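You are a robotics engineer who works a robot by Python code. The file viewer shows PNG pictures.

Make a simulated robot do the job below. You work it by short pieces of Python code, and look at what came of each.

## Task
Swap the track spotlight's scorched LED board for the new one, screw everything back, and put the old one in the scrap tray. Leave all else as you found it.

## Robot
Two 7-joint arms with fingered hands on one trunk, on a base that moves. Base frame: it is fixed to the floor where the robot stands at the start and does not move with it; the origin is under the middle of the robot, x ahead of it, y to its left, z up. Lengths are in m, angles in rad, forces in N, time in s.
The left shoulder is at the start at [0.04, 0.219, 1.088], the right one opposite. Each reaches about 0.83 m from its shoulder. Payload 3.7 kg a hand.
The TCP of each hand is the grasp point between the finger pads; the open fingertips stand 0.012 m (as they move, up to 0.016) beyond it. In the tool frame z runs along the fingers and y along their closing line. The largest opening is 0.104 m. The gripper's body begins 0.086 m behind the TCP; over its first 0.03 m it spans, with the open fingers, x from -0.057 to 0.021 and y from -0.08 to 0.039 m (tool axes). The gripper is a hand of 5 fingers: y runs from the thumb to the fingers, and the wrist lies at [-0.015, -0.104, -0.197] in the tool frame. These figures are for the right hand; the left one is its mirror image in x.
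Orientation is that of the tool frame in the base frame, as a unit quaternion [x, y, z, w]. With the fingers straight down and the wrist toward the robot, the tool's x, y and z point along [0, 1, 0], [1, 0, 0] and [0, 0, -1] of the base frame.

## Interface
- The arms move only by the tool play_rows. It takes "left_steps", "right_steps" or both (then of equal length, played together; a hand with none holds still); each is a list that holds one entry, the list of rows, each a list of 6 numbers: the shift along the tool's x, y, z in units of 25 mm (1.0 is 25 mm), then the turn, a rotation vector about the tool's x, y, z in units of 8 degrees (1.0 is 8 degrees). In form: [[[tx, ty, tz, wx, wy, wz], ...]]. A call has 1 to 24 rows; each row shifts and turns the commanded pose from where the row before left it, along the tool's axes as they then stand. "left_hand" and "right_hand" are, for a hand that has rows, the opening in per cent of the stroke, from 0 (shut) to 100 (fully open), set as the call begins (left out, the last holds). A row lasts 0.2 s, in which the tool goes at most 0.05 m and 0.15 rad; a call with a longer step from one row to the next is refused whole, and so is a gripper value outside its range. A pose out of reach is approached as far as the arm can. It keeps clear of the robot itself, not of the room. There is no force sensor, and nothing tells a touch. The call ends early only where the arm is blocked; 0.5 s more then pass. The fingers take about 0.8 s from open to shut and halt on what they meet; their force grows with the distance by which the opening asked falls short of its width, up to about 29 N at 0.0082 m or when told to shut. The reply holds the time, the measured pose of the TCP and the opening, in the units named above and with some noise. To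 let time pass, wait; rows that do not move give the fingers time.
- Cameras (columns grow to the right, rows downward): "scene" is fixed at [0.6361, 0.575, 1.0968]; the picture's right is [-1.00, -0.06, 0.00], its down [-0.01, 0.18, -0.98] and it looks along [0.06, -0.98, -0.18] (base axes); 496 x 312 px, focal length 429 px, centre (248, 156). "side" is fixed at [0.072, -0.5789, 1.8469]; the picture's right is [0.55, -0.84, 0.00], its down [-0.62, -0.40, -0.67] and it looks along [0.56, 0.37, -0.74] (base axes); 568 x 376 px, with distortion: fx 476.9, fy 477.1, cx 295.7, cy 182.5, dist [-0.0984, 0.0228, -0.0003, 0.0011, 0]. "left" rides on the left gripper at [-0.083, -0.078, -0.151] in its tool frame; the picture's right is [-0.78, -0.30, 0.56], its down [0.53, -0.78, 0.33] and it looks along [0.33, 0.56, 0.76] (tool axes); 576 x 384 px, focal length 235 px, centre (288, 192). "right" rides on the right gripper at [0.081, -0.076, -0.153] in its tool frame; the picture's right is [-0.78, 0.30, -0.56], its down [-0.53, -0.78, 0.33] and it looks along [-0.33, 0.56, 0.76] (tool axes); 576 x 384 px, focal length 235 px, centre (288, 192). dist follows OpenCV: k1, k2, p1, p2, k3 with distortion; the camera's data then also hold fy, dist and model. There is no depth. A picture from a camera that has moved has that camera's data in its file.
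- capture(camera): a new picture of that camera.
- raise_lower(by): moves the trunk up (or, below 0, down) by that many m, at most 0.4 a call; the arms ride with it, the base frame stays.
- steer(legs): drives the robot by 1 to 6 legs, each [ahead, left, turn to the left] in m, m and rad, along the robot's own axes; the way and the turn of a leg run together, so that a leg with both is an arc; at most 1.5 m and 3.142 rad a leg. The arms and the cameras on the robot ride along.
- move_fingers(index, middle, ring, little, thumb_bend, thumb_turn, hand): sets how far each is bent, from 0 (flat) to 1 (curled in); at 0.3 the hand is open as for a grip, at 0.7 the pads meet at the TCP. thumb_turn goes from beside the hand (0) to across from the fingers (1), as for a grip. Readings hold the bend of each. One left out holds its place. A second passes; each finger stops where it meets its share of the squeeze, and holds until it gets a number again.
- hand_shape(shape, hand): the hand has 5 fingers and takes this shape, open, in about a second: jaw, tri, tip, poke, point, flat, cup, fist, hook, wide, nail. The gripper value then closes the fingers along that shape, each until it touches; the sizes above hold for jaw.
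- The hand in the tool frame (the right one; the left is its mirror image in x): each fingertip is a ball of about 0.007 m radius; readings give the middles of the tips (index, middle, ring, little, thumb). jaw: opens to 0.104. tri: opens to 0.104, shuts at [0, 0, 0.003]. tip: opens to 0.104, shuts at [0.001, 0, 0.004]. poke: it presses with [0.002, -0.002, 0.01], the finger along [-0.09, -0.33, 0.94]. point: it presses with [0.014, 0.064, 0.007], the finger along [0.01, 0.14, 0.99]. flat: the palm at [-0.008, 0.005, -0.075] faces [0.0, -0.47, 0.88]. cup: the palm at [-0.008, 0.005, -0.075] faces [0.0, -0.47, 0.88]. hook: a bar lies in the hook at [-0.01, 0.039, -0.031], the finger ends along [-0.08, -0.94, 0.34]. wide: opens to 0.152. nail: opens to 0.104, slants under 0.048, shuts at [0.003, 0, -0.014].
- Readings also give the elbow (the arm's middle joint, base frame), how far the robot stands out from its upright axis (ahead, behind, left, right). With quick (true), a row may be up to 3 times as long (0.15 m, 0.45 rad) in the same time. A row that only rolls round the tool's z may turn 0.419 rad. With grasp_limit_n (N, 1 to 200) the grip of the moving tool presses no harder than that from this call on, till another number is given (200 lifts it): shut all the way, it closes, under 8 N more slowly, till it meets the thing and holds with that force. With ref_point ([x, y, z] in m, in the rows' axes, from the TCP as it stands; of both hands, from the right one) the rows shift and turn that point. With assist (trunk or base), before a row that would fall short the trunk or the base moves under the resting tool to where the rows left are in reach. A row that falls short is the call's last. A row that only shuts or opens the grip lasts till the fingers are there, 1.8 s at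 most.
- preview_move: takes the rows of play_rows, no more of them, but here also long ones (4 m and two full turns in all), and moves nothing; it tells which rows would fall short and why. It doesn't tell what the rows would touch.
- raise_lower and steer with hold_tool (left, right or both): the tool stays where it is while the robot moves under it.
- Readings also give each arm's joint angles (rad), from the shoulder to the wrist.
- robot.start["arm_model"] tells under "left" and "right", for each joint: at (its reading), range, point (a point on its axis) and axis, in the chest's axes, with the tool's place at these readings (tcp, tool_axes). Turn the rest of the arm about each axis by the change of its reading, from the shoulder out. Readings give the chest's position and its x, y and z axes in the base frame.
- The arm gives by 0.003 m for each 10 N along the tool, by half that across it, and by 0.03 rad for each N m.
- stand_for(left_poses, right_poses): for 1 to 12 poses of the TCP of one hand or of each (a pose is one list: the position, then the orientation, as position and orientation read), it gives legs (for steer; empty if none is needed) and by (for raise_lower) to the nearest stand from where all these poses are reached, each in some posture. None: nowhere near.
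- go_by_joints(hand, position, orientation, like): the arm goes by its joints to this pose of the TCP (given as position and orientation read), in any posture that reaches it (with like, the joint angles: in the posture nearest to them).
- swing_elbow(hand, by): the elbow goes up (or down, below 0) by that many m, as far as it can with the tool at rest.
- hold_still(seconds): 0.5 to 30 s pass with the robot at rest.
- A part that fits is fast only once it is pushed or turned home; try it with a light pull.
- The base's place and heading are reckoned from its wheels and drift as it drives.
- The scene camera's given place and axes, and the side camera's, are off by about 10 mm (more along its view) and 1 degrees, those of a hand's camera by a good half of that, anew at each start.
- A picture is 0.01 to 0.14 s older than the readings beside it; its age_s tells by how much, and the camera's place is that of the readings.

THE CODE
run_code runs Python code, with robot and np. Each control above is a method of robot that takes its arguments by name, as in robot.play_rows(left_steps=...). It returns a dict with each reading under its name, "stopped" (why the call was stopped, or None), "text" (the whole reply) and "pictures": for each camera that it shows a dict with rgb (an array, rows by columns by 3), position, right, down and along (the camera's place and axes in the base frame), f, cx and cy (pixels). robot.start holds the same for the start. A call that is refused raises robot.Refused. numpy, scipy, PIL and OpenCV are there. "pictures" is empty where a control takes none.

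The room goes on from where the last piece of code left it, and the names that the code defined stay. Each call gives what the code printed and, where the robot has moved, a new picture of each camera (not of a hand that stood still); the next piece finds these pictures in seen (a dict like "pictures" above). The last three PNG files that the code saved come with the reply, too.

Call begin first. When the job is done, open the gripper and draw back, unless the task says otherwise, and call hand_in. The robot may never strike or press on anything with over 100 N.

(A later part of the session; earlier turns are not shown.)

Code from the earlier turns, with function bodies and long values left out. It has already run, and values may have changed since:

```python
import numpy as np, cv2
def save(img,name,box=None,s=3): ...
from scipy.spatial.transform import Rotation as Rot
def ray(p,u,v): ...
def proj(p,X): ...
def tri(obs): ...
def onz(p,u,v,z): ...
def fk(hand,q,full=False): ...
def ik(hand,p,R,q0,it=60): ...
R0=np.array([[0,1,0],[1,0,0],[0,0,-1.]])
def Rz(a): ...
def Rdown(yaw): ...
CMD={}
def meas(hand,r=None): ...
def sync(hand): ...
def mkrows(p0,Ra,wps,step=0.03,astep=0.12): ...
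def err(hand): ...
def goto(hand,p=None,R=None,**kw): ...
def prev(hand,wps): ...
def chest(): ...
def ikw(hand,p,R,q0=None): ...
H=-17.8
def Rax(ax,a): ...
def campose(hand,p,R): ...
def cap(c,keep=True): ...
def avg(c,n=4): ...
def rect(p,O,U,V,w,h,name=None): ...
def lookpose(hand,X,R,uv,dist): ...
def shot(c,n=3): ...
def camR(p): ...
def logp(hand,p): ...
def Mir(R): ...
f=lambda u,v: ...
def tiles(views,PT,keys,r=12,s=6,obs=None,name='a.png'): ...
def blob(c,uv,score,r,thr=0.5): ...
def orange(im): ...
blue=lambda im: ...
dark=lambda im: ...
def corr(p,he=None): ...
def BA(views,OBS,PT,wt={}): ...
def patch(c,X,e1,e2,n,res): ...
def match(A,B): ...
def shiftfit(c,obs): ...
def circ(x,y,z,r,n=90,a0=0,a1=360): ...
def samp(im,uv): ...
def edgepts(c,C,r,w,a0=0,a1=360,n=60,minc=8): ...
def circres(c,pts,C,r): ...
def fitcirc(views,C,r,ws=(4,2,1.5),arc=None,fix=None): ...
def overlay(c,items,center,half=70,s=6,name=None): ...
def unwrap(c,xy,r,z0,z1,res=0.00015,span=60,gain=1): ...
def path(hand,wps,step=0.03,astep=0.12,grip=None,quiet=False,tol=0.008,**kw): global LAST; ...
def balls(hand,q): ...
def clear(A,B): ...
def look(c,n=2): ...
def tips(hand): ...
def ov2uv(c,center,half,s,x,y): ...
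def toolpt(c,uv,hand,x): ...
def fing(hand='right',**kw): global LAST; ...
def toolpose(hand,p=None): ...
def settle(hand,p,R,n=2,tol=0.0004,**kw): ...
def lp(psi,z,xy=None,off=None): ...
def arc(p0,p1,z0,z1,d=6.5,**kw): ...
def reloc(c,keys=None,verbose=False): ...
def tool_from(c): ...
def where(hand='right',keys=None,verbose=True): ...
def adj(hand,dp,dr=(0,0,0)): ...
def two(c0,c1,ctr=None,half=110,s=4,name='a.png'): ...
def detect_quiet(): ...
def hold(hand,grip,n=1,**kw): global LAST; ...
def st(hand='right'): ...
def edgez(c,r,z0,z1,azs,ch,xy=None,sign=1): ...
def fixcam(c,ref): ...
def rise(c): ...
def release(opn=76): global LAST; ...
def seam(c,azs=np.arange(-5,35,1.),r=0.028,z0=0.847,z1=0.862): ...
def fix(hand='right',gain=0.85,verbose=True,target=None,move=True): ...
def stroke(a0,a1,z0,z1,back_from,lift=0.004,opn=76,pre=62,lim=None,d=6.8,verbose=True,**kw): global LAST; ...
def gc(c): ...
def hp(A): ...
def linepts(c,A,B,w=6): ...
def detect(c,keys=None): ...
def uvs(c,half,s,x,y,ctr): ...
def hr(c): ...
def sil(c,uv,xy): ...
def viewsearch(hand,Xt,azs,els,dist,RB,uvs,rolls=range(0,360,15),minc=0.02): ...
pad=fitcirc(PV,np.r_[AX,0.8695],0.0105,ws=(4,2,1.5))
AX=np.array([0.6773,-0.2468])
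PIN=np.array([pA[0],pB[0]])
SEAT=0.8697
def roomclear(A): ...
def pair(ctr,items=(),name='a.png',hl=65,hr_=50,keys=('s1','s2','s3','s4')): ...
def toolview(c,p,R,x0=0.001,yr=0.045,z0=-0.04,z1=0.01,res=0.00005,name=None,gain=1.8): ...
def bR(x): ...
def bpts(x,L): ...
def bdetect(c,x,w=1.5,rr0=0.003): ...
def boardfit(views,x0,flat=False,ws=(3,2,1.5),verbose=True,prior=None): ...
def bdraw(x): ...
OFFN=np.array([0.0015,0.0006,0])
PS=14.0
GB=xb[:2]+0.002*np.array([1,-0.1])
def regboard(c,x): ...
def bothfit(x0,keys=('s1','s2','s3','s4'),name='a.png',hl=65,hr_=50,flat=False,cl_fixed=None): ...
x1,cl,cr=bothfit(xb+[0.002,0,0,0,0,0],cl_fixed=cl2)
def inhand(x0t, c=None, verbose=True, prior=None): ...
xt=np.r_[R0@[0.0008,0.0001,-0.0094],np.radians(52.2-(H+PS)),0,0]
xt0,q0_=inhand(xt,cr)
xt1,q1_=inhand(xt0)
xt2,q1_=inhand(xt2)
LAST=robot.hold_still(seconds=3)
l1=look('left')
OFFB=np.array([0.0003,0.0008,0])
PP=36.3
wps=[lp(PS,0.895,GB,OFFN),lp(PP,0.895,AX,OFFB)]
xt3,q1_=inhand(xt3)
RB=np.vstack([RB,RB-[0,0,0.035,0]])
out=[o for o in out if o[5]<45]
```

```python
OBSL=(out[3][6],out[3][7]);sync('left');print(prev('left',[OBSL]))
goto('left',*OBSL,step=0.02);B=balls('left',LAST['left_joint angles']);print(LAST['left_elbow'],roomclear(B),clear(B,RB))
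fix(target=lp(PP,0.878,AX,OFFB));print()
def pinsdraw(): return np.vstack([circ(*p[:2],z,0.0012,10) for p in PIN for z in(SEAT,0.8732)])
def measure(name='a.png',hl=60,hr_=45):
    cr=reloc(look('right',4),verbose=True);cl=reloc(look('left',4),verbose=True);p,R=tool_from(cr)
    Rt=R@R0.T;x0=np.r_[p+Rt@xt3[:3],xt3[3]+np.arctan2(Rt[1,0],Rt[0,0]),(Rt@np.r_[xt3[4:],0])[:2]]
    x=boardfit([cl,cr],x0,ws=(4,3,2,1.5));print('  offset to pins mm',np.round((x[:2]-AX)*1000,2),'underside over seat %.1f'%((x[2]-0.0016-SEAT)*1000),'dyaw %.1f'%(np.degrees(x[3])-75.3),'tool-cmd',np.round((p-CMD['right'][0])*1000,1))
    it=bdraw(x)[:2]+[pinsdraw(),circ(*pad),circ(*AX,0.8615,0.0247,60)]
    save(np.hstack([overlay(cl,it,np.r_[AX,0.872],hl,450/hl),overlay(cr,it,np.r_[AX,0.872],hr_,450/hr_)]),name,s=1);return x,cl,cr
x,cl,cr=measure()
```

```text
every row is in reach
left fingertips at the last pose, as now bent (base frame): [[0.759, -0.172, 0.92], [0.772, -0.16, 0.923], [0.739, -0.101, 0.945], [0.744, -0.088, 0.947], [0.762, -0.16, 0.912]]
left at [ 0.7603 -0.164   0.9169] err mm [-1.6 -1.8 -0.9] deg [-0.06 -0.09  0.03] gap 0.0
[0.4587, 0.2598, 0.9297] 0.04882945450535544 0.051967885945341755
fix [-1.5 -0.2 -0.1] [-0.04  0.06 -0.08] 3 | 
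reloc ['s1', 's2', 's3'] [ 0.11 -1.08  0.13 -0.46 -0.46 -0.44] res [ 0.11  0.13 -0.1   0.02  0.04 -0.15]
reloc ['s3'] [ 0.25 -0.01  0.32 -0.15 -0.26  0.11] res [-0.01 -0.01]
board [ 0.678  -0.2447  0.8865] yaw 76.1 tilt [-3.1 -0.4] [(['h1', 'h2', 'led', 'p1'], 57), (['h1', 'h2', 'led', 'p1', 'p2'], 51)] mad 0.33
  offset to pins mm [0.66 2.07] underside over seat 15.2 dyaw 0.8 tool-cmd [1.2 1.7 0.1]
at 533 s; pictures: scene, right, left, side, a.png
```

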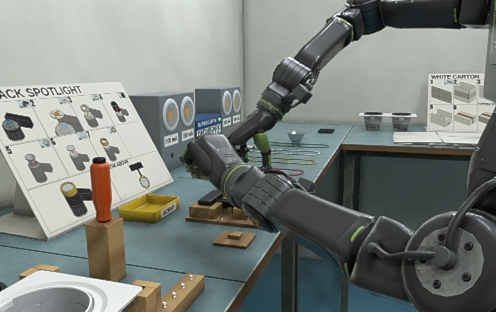

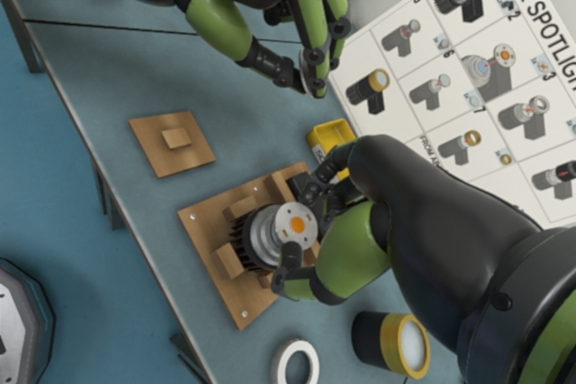

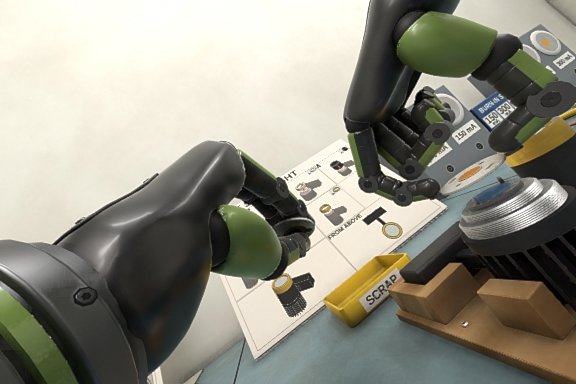

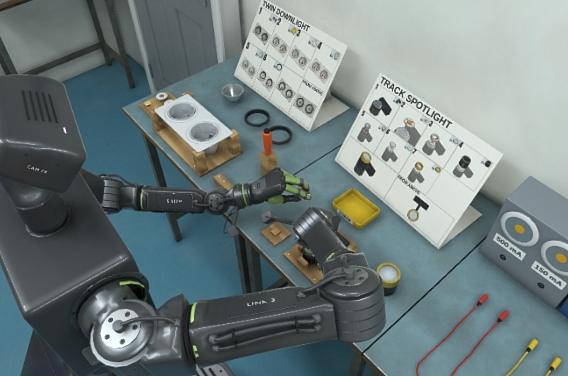

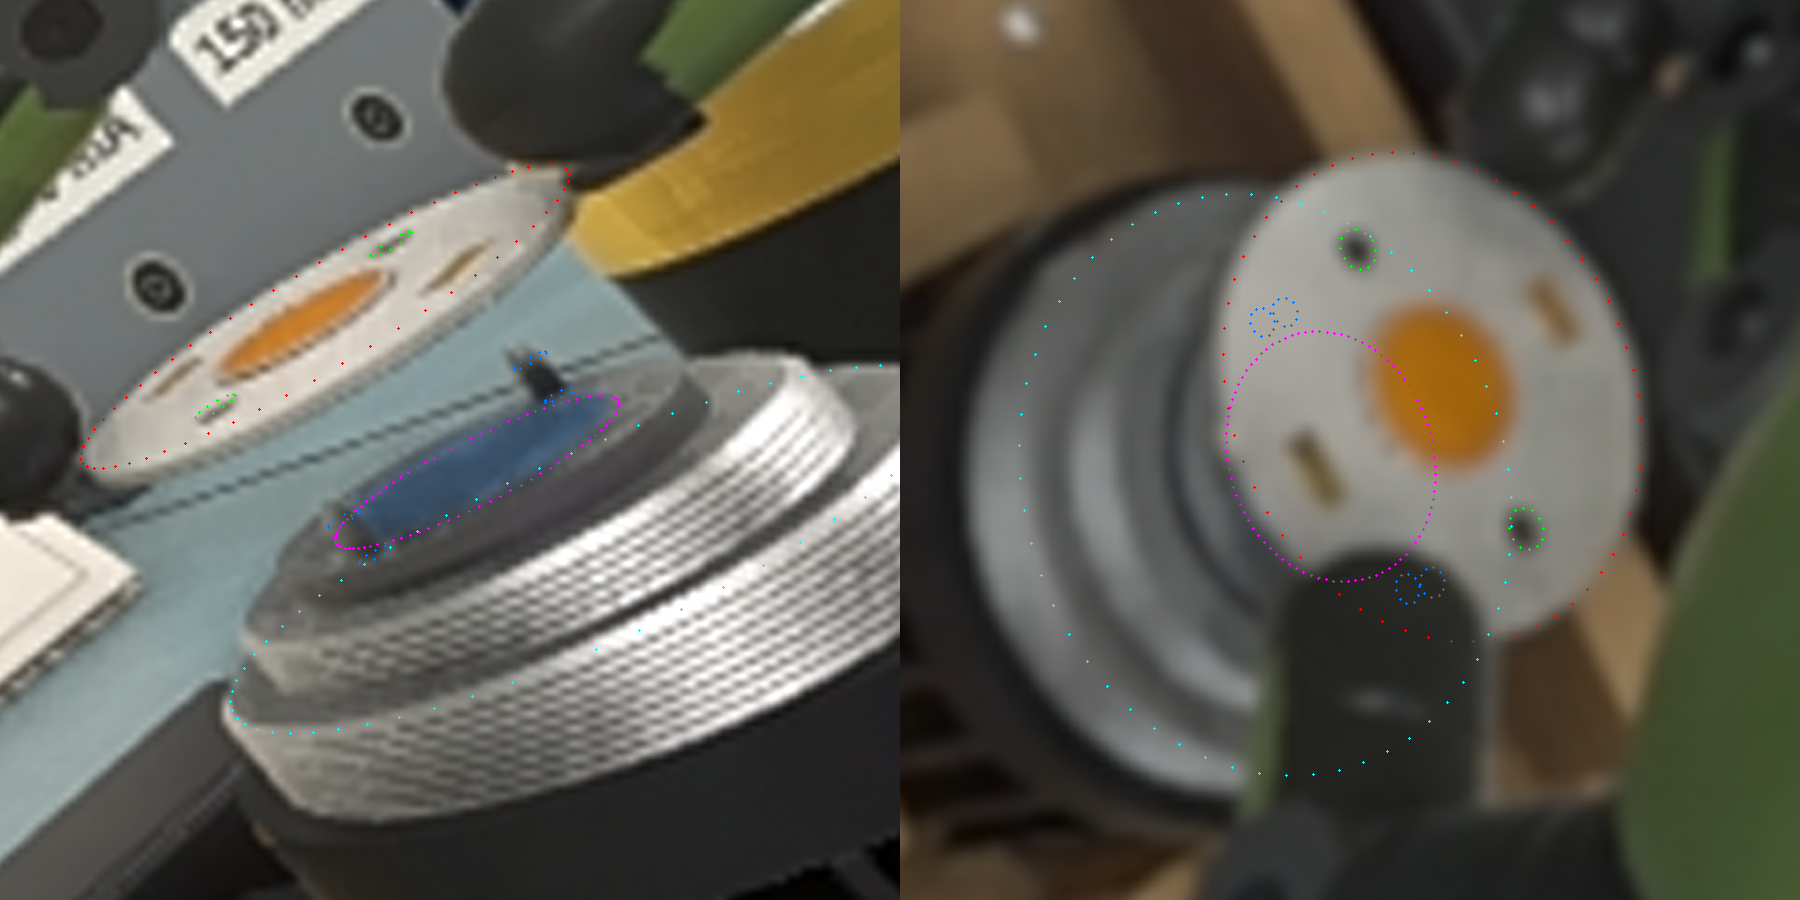

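```python
pk,Rk=CMD['right']
goto('right',pk+Rk@[-0.022,0,0],Rk,step=0.008)
cr=reloc(look('right',5),verbose=True);cl=reloc(look('left',5),verbose=True)
pr=fitcirc([cr],pad[:3],pad[3],ws=(3,2,1.5),fix=[2,3]);print('right: pad offset',(pr-pad)*1000)
pl=fitcirc([cl],pad[:3],pad[3],ws=(3,2,1.5),fix=[2,3]);print('left: pad offset',(pl-pad)*1000)
it=[pinsdraw(),circ(*pad)]
save(np.hstack([overlay(cl,it,np.r_[AX,0.87],30,15),overlay(cr,it,np.r_[AX,0.87],25,18)]),'a.png',s=1)
CLREF=cl;CRREF=cr
```

```text
right at [ 0.6849 -0.2669  0.8778] err mm [ 1.3  1.3 -0.2] deg [-0.09  0.07  0.05] gap 0.031
reloc ['s1', 's2', 's3'] [-0.26 -0.58  0.6  -0.66  0.01  1.18] res [ 0.04  0.12  0.08  0.07 -0.12 -0.31]
reloc ['s3'] [ 0.26 -0.05  0.4  -0.2  -0.3   0.1 ] res [-0.01 -0.01]
circle [ 0.6775 -0.2469  0.8697  0.0104] mad mm 0.08
right: pad offset [ 0.1939 -0.1755  0.      0.    ]
circle [ 0.678  -0.2478  0.8697  0.0104] mad mm 0.14
left: pad offset [ 0.6878 -1.0674  0.      0.    ]
at 534 s; pictures: scene, right, side, a.png
```

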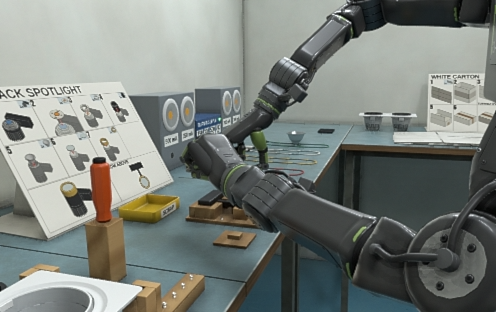

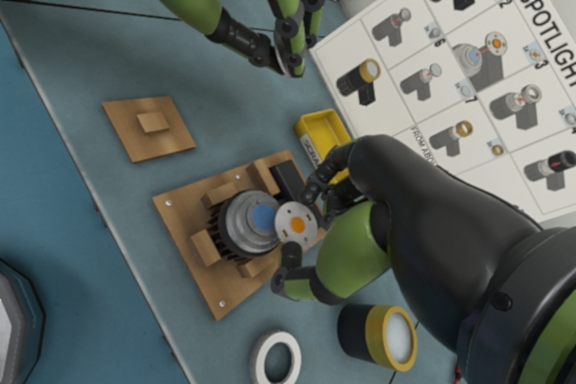

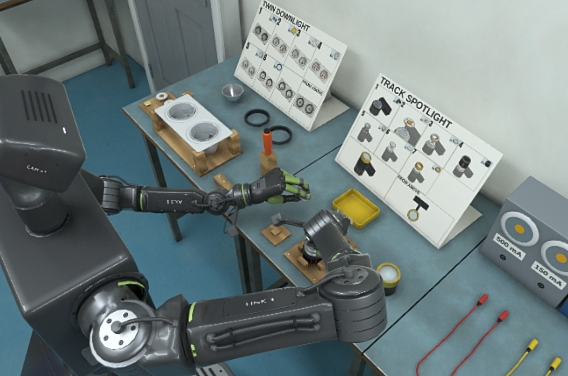

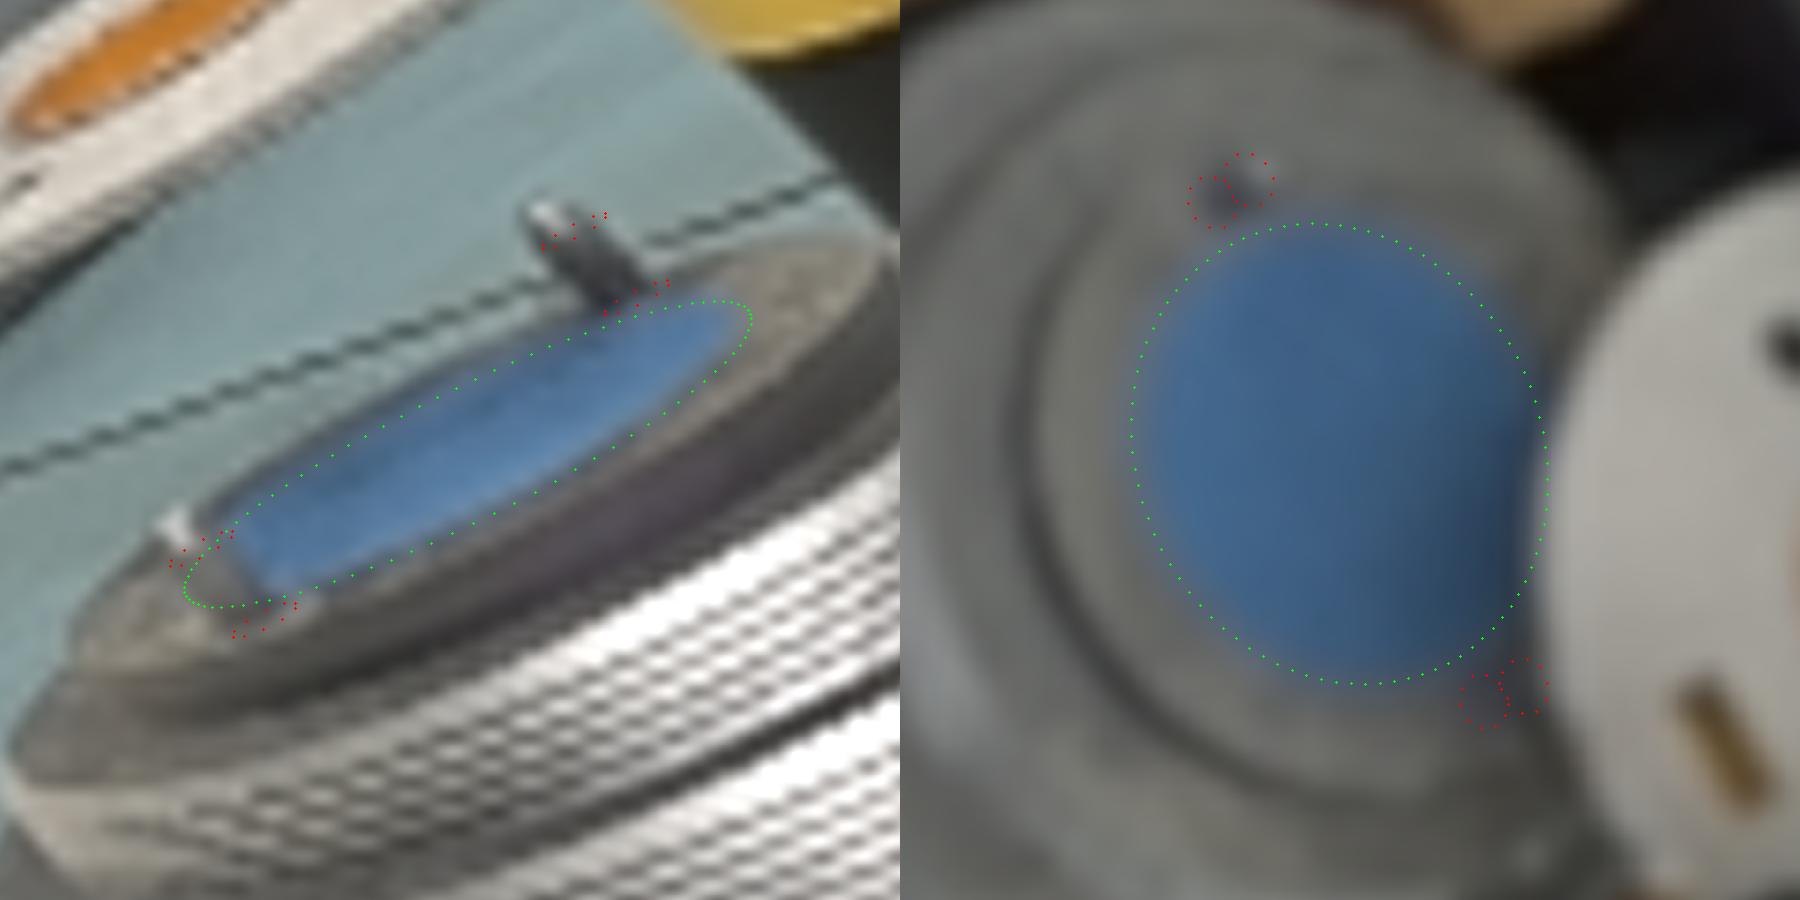

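```python
CLREF=dict(CLREF);CLREF['cx']=288-14/15;CLREF['cy']=192-10/15
def regleft(c,ref=None,ctr=None,hw=(26,14)):
    ref=ref or CLREF
    if ctr is None:
        d=ref['position'][:2]-AX;d/=np.linalg.norm(d);ctr=np.r_[AX+0.028*d,0.832]
    u,v=proj(ref,ctr).astype(int);g=lambda q:cv2.GaussianBlur(np.log(q['rgb'].astype(np.float32).mean(2)+20),(0,0),1.0)
    u=min(u,576-hw[0]-9)
    dd,qq=match(g(ref)[v-hw[1]:v+hw[1],u-hw[0]:u+hw[0]],g(c)[v-hw[1]-8:v+hw[1]+8,u-hw[0]-8:u+hw[0]+8])
    q=dict(ref);q['rgb']=c['rgb'];q['cx']=ref['cx']+dd[0];q['cy']=ref['cy']+dd[1];q['reg']=(np.round(dd,2),round(float(qq),3));return q
def measure(name='a.png',hl=50,hr_=40):
    cr=reloc(look('right',4));cr['position']=cr['position']-(pr-pad)[:3];cl=regleft(look('left',4));p,R=tool_from(cr)
    Rt=R@R0.T;x0=np.r_[p+Rt@xt3[:3]+[0,0,.001],xt3[3]+np.arctan2(Rt[1,0],Rt[0,0]),(Rt@np.r_[xt3[4:],0])[:2]]
    x=boardfit([cl,cr],x0,ws=(4,3,2,1.5));hh=bpts(x,[[.0125,0,-.0016],[-.0125,0,-.0016]])
    print('  holes-pins mm',np.round((hh[:,:2]-PIN[:,:2])*1000,2).tolist(),'underside over seat',np.round((hh[:,2]-SEAT)*1000,1),'tool-cmd',np.round((p-CMD['right'][0])*1000,1),cl['reg'],cr['n'],LAST['right_finger_gap'])
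    it=bdraw(x)[:2]+[pinsdraw()]
    save(np.hstack([overlay(cl,it,np.r_[AX,0.872],hl,450/hl),overlay(cr,it,np.r_[AX,0.872],hr_,450/hr_)]),name,s=1);return x,cl,cr
def servo(x,zgoal,gain=1.0,level=0.0,yaw=1.0):
    hc=bpts(x,[0,0,-.0016])[0];p,R=CMD['right']
    dR=Rot.from_rotvec(np.r_[-level*x[4:],0]).as_matrix()@Rz(yaw*(75.3-np.degrees(x[3])))
    pn=hc+dR@(p-hc)+np.r_[gain*(AX-hc[:2]),zgoal-hc[2]]
    goto('right',pn,dR@R,step=0.004,astep=0.02,quiet=True)
goto('right',pk-[0.0007,0.0018,0.004],Rk,step=0.008,quiet=True)
x,cl,cr=measure()
servo(x,SEAT+0.0075,level=0.8);x,cl,cr=measure()
```

```text
board [ 0.6754 -0.2458  0.8826] yaw 75.8 tilt [-2.7 -0.7] [(['h1', 'h2', 'led', 'p1', 'p2'], 57), (['h1', 'h2', 'led', 'p1', 'p2'], 50)] mad 0.36
  holes-pins mm [[-2.03, 1.03], [-1.85, 1.0]] underside over seat [10.8 11.9] tool-cmd [-0.6  2.5  0.3] (array([ 0.08, -0.13]), 0.993) 3 0.031
board [ 0.6792 -0.2467  0.8787] yaw 75.0 tilt [-1.2 -0.6] [(['h1', 'h2', 'led', 'p1'], 52), (['h1', 'h2', 'led', 'p1', 'p2'], 50)] mad 0.36
  holes-pins mm [[1.97, 0.07], [1.83, 0.09]] underside over seat [7.2 7.6] tool-cmd [1.1 2.7 0.6] (array([ 0.24, -0.18]), 0.985) 3 0.031
at 536 s; pictures: scene, right, side, a.png
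```

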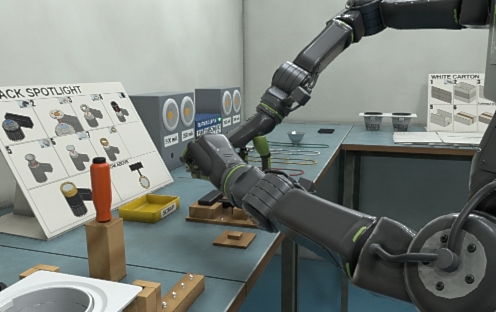

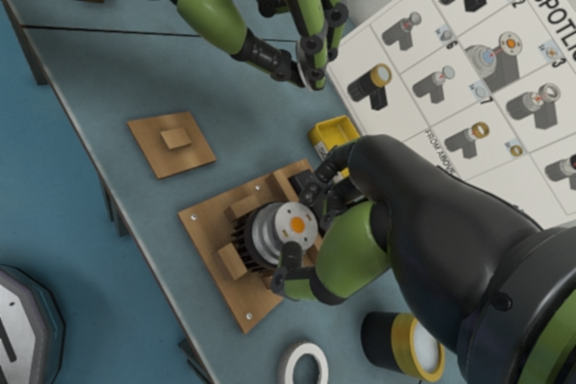

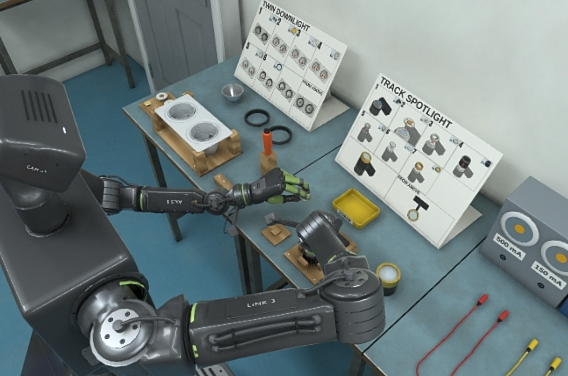

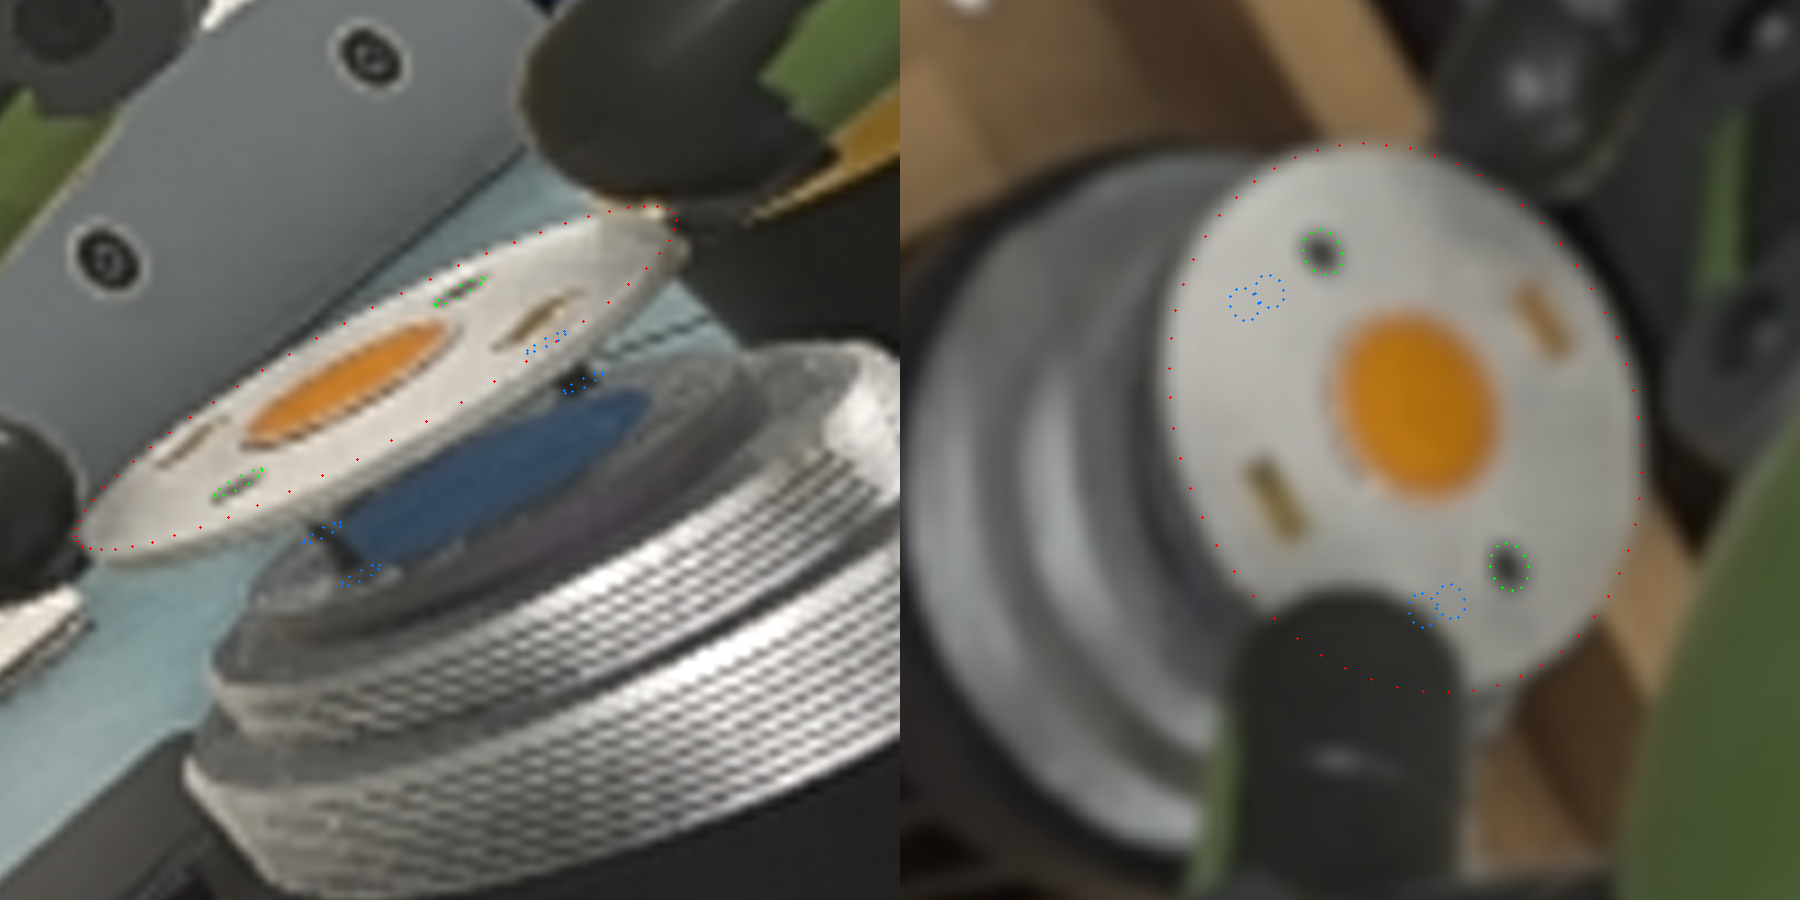

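```python
for i in range(4):
    e=bpts(x,[0,0,-.0016])[0][:2]-AX
    if np.linalg.norm(e)<0.0003:break
    print('cmd',np.round(-e*1000*0.7,2))
    servo(x,SEAT+0.0065,gain=0.7,yaw=0);x,cl,cr=measure()
```

```text
cmd [-1.36 -0.02]
board [ 0.6777 -0.2469  0.8776] yaw 75.3 tilt [-1.8 -0.8] [(['h1', 'h2', 'led', 'p1', 'p2'], 54), (['h1', 'h2', 'led', 'p1', 'p2'], 49)] mad 0.39
  holes-pins mm [[0.35, -0.13], [0.35, -0.13]] underside over seat [6.  6.6] tool-cmd [1.  2.5 0.6] (array([-0.23,  0.06]), 0.983) 3 0.031
cmd [-0.27  0.12]
board [ 0.6777 -0.2467  0.8776] yaw 74.9 tilt [-1.8 -0.8] [(['h1', 'h2', 'led', 'p1', 'p2'], 55), (['h1', 'h2', 'led', 'p1', 'p2'], 51)] mad 0.33
  holes-pins mm [[0.51, 0.05], [0.34, 0.09]] underside over seat [6.  6.7] tool-cmd [1.3 2.6 0.4] (array([ 0.02, -0.07]), 0.996) 3 0.031
cmd [-0.33 -0.01]
board [ 0.6777 -0.2467  0.8776] yaw 75.1 tilt [-1.8 -0.8] [(['h1', 'h2', 'led', 'p1', 'p2'], 55), (['h1', 'h2', 'led', 'p1', 'p2'], 52)] mad 0.35
  holes-pins mm [[0.47, 0.07], [0.36, 0.1]] underside over seat [6.  6.7] tool-cmd [1.6 2.6 0.3] (array([-0.02, -0.04]), 0.997) 3 0.031
cmd [-0.32 -0.03]
board [ 0.6767 -0.2471  0.8785] yaw 75.0 tilt [-1.8 -0.7] [(['h1', 'h2', 'led', 'p1', 'p2'], 52), (['h1', 'h2', 'led', 'p1', 'p2'], 50)] mad 0.27
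  holes-pins mm [[-0.56, -0.37], [-0.69, -0.34]] underside over seat [6.8 7.5] tool-cmd [1.  2.1 0.6] (array([ 0.09, -0.09]), 0.992) 3 0.031
at 538 s; pictures: scene, side, a.png
```

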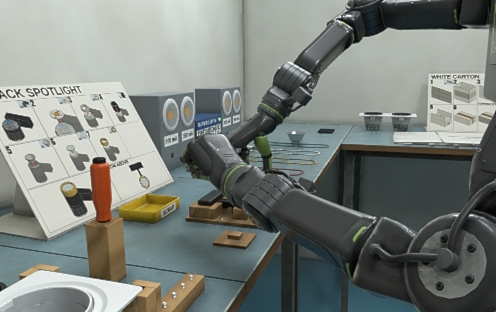

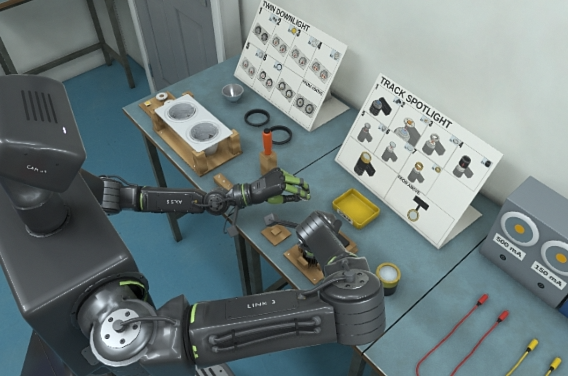

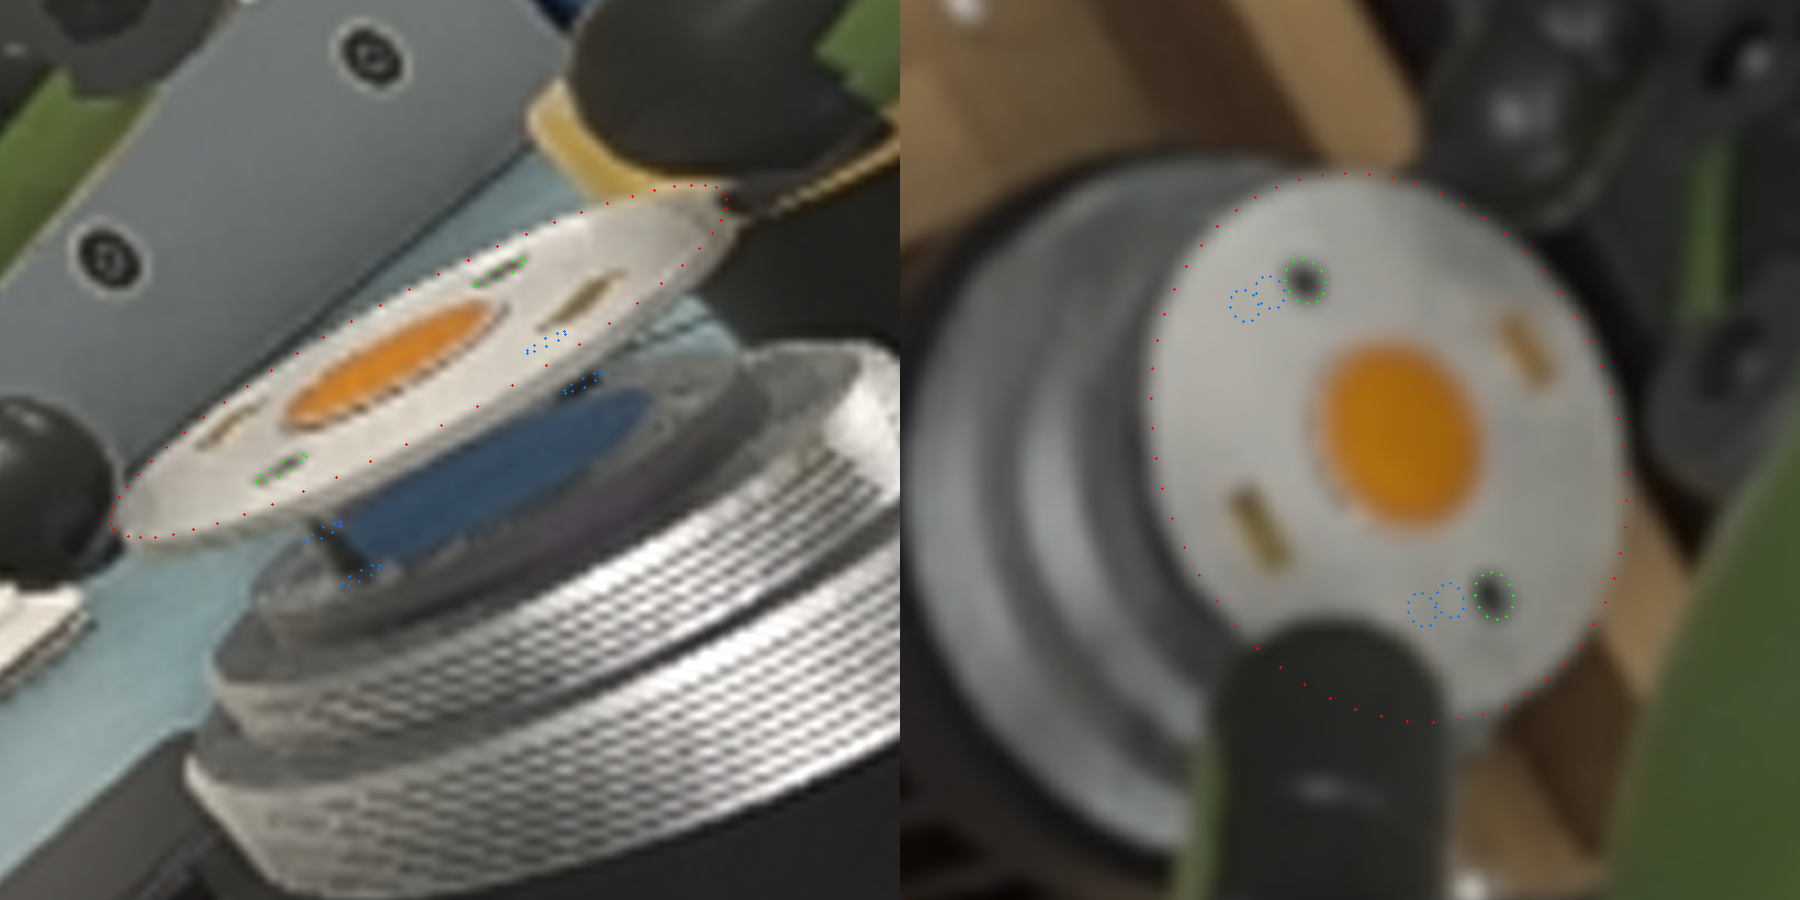

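```python
servo(x,SEAT+0.0052,gain=0.8,yaw=0);x,cl,cr=measure()
for i in range(5):
    hc=bpts(x,[0,0,-.0016])[0];e=hc[:2]-AX
    if np.linalg.norm(e)<0.0006:break
    servo(x,SEAT+(0.0065 if hc[2]-SEAT<0.0057 else 0.005),gain=0.8,yaw=0);x,cl,cr=measure()
if np.linalg.norm(bpts(x,[0,0,-.0016])[0][:2]-AX)<0.0007:
    servo(x,SEAT+0.003,gain=0.7,yaw=0);x,cl,cr=measure('b.png')
```

```text
board [ 0.6778 -0.2467  0.8758] yaw 74.5 tilt [-1.8 -0.6] [(['h1', 'h2', 'p1', 'p2'], 54), (['h1', 'h2', 'led', 'p1', 'p2'], 51)] mad 0.47
  holes-pins mm [[0.6, 0.08], [0.26, 0.17]] underside over seat [4.2 4.8] tool-cmd [1.1 2.6 0.8] (array([ 0.21, -0.17]), 0.988) 3 0.031
board [ 0.6776 -0.2467  0.8746] yaw 74.8 tilt [-1.8 -0.5] [(['h1', 'h2', 'p1', 'p2'], 54), (['h1', 'h2', 'led', 'p1', 'p2'], 51)] mad 0.35
  holes-pins mm [[0.35, 0.06], [0.14, 0.12]] underside over seat [3.  3.7] tool-cmd [1.5 2.4 0.5] (array([-0.01, -0.07]), 0.995) 3 0.031
at 539 s; pictures: scene, right, side, a.png, b.png
```

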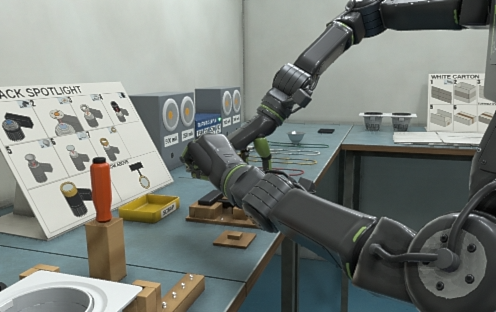

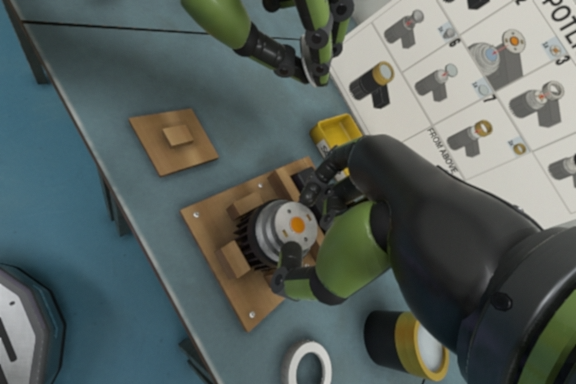

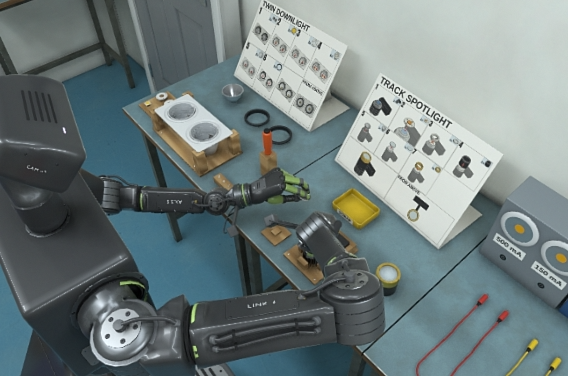

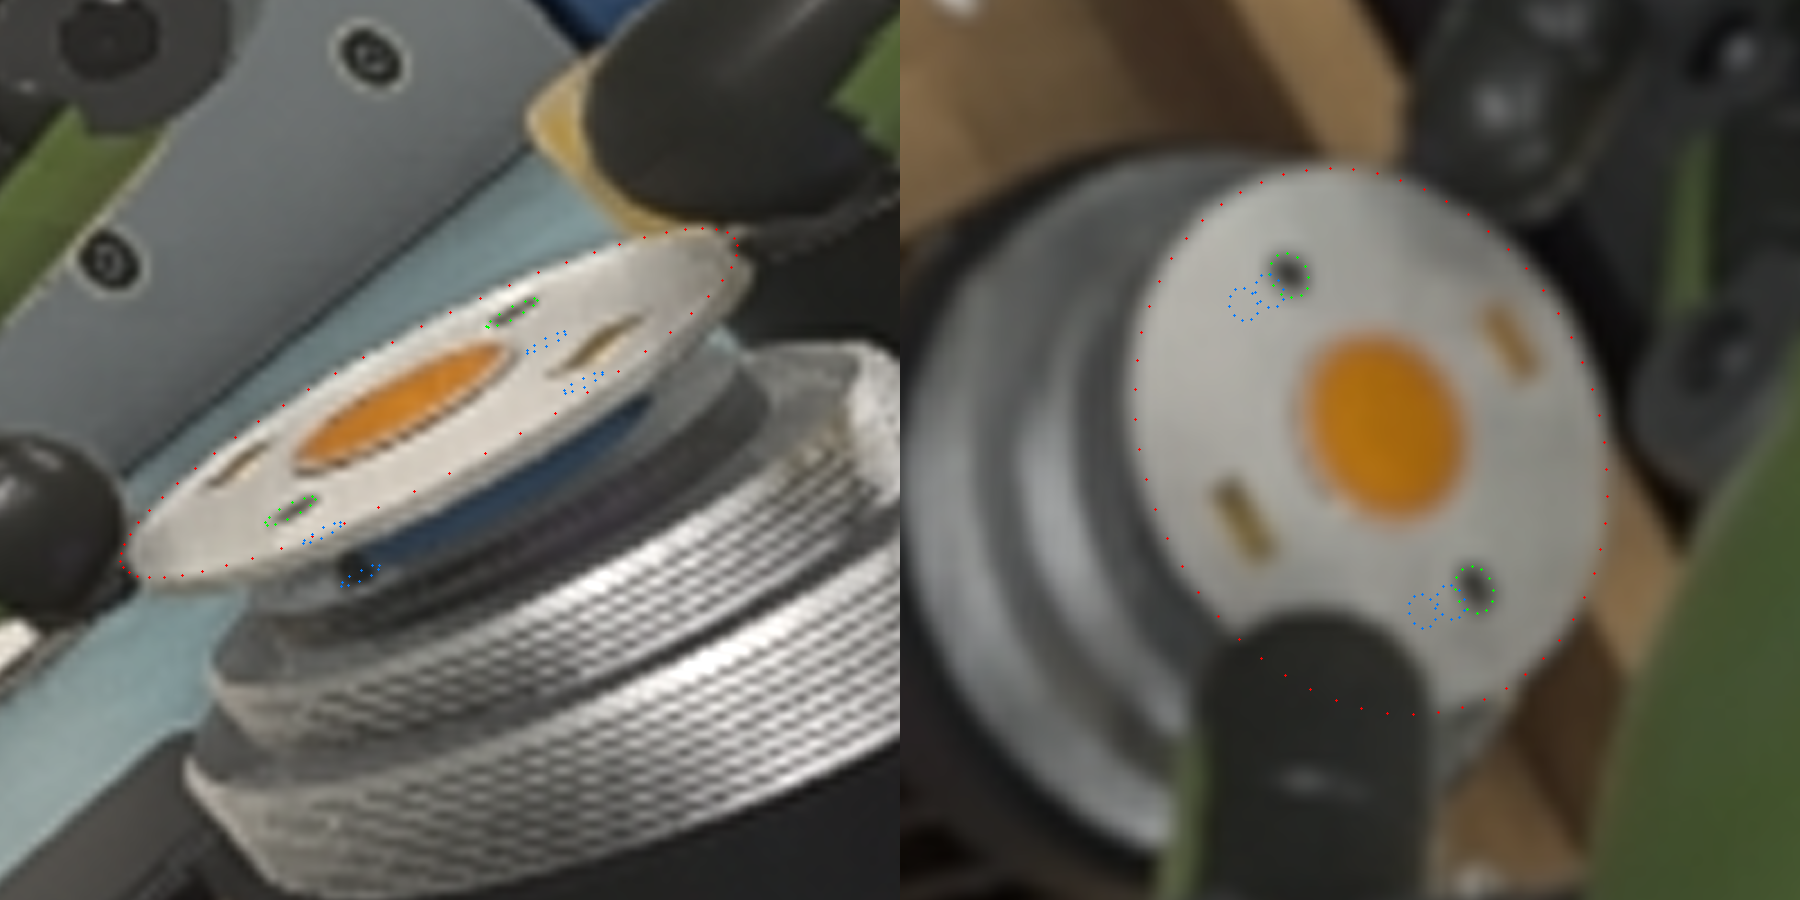

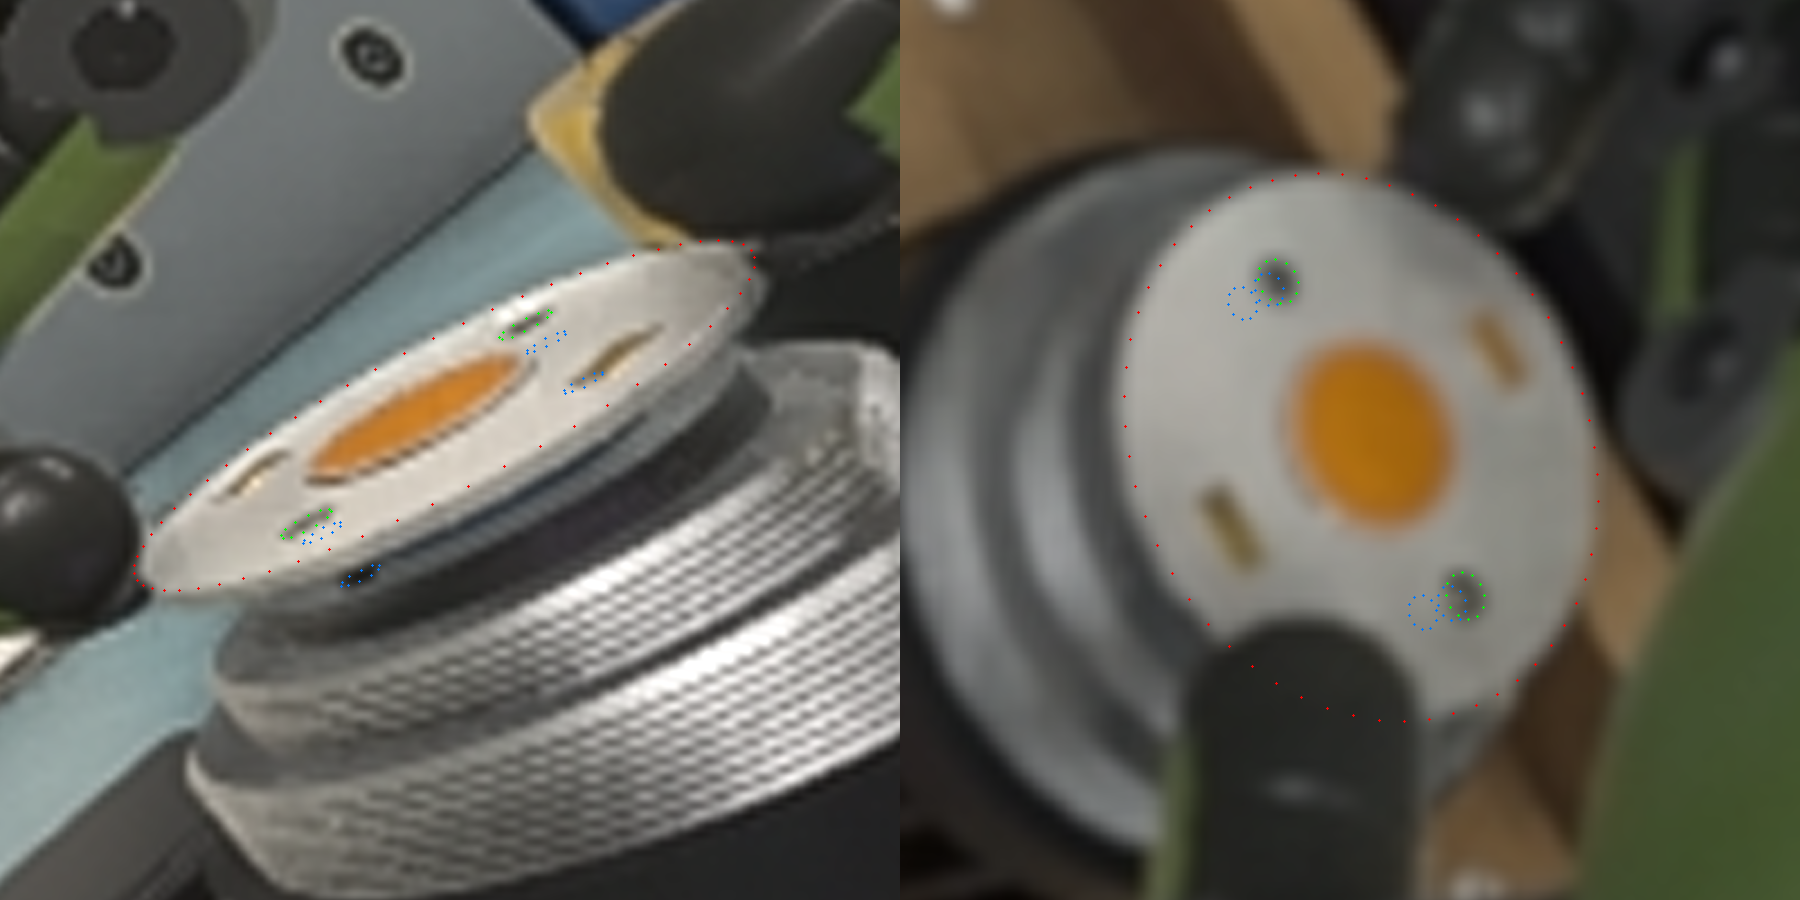

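```python
servo(x,SEAT+0.0017,gain=0.7,yaw=0);x,cl,cr=measure('a.png')
servo(x,SEAT+0.0002,gain=0.5,yaw=0);x,cl,cr=measure('b.png')
```

```text
board [ 0.6768 -0.2471  0.8731] yaw 74.0 tilt [-6.2 -2.4] [(['h1', 'h2', 'led', 'p1', 'p2'], 58), (['h1', 'h2', 'led', 'p1', 'p2'], 52)] mad 0.38
  holes-pins mm [[-0.22, -0.59], [-0.82, -0.33]] underside over seat [0.7 3. ] tool-cmd [0.7 2.  1. ] (array([ 0.37, -0.23]), 0.974) 3 0.031
board [ 0.677  -0.2471  0.8719] yaw 74.8 tilt [-3.1 -1.2] [(['h1', 'h2', 'p1', 'p2'], 53), (['h1', 'h2', 'led', 'p1', 'p2'], 52)] mad 0.33
  holes-pins mm [[-0.23, -0.38], [-0.47, -0.3]] underside over seat [-0.   1.2] tool-cmd [0.6 1.8 1.1] (array([ 0.38, -0.27]), 0.969) 3 0.031
at 540 s; pictures: scene, side, a.png, b.png
```

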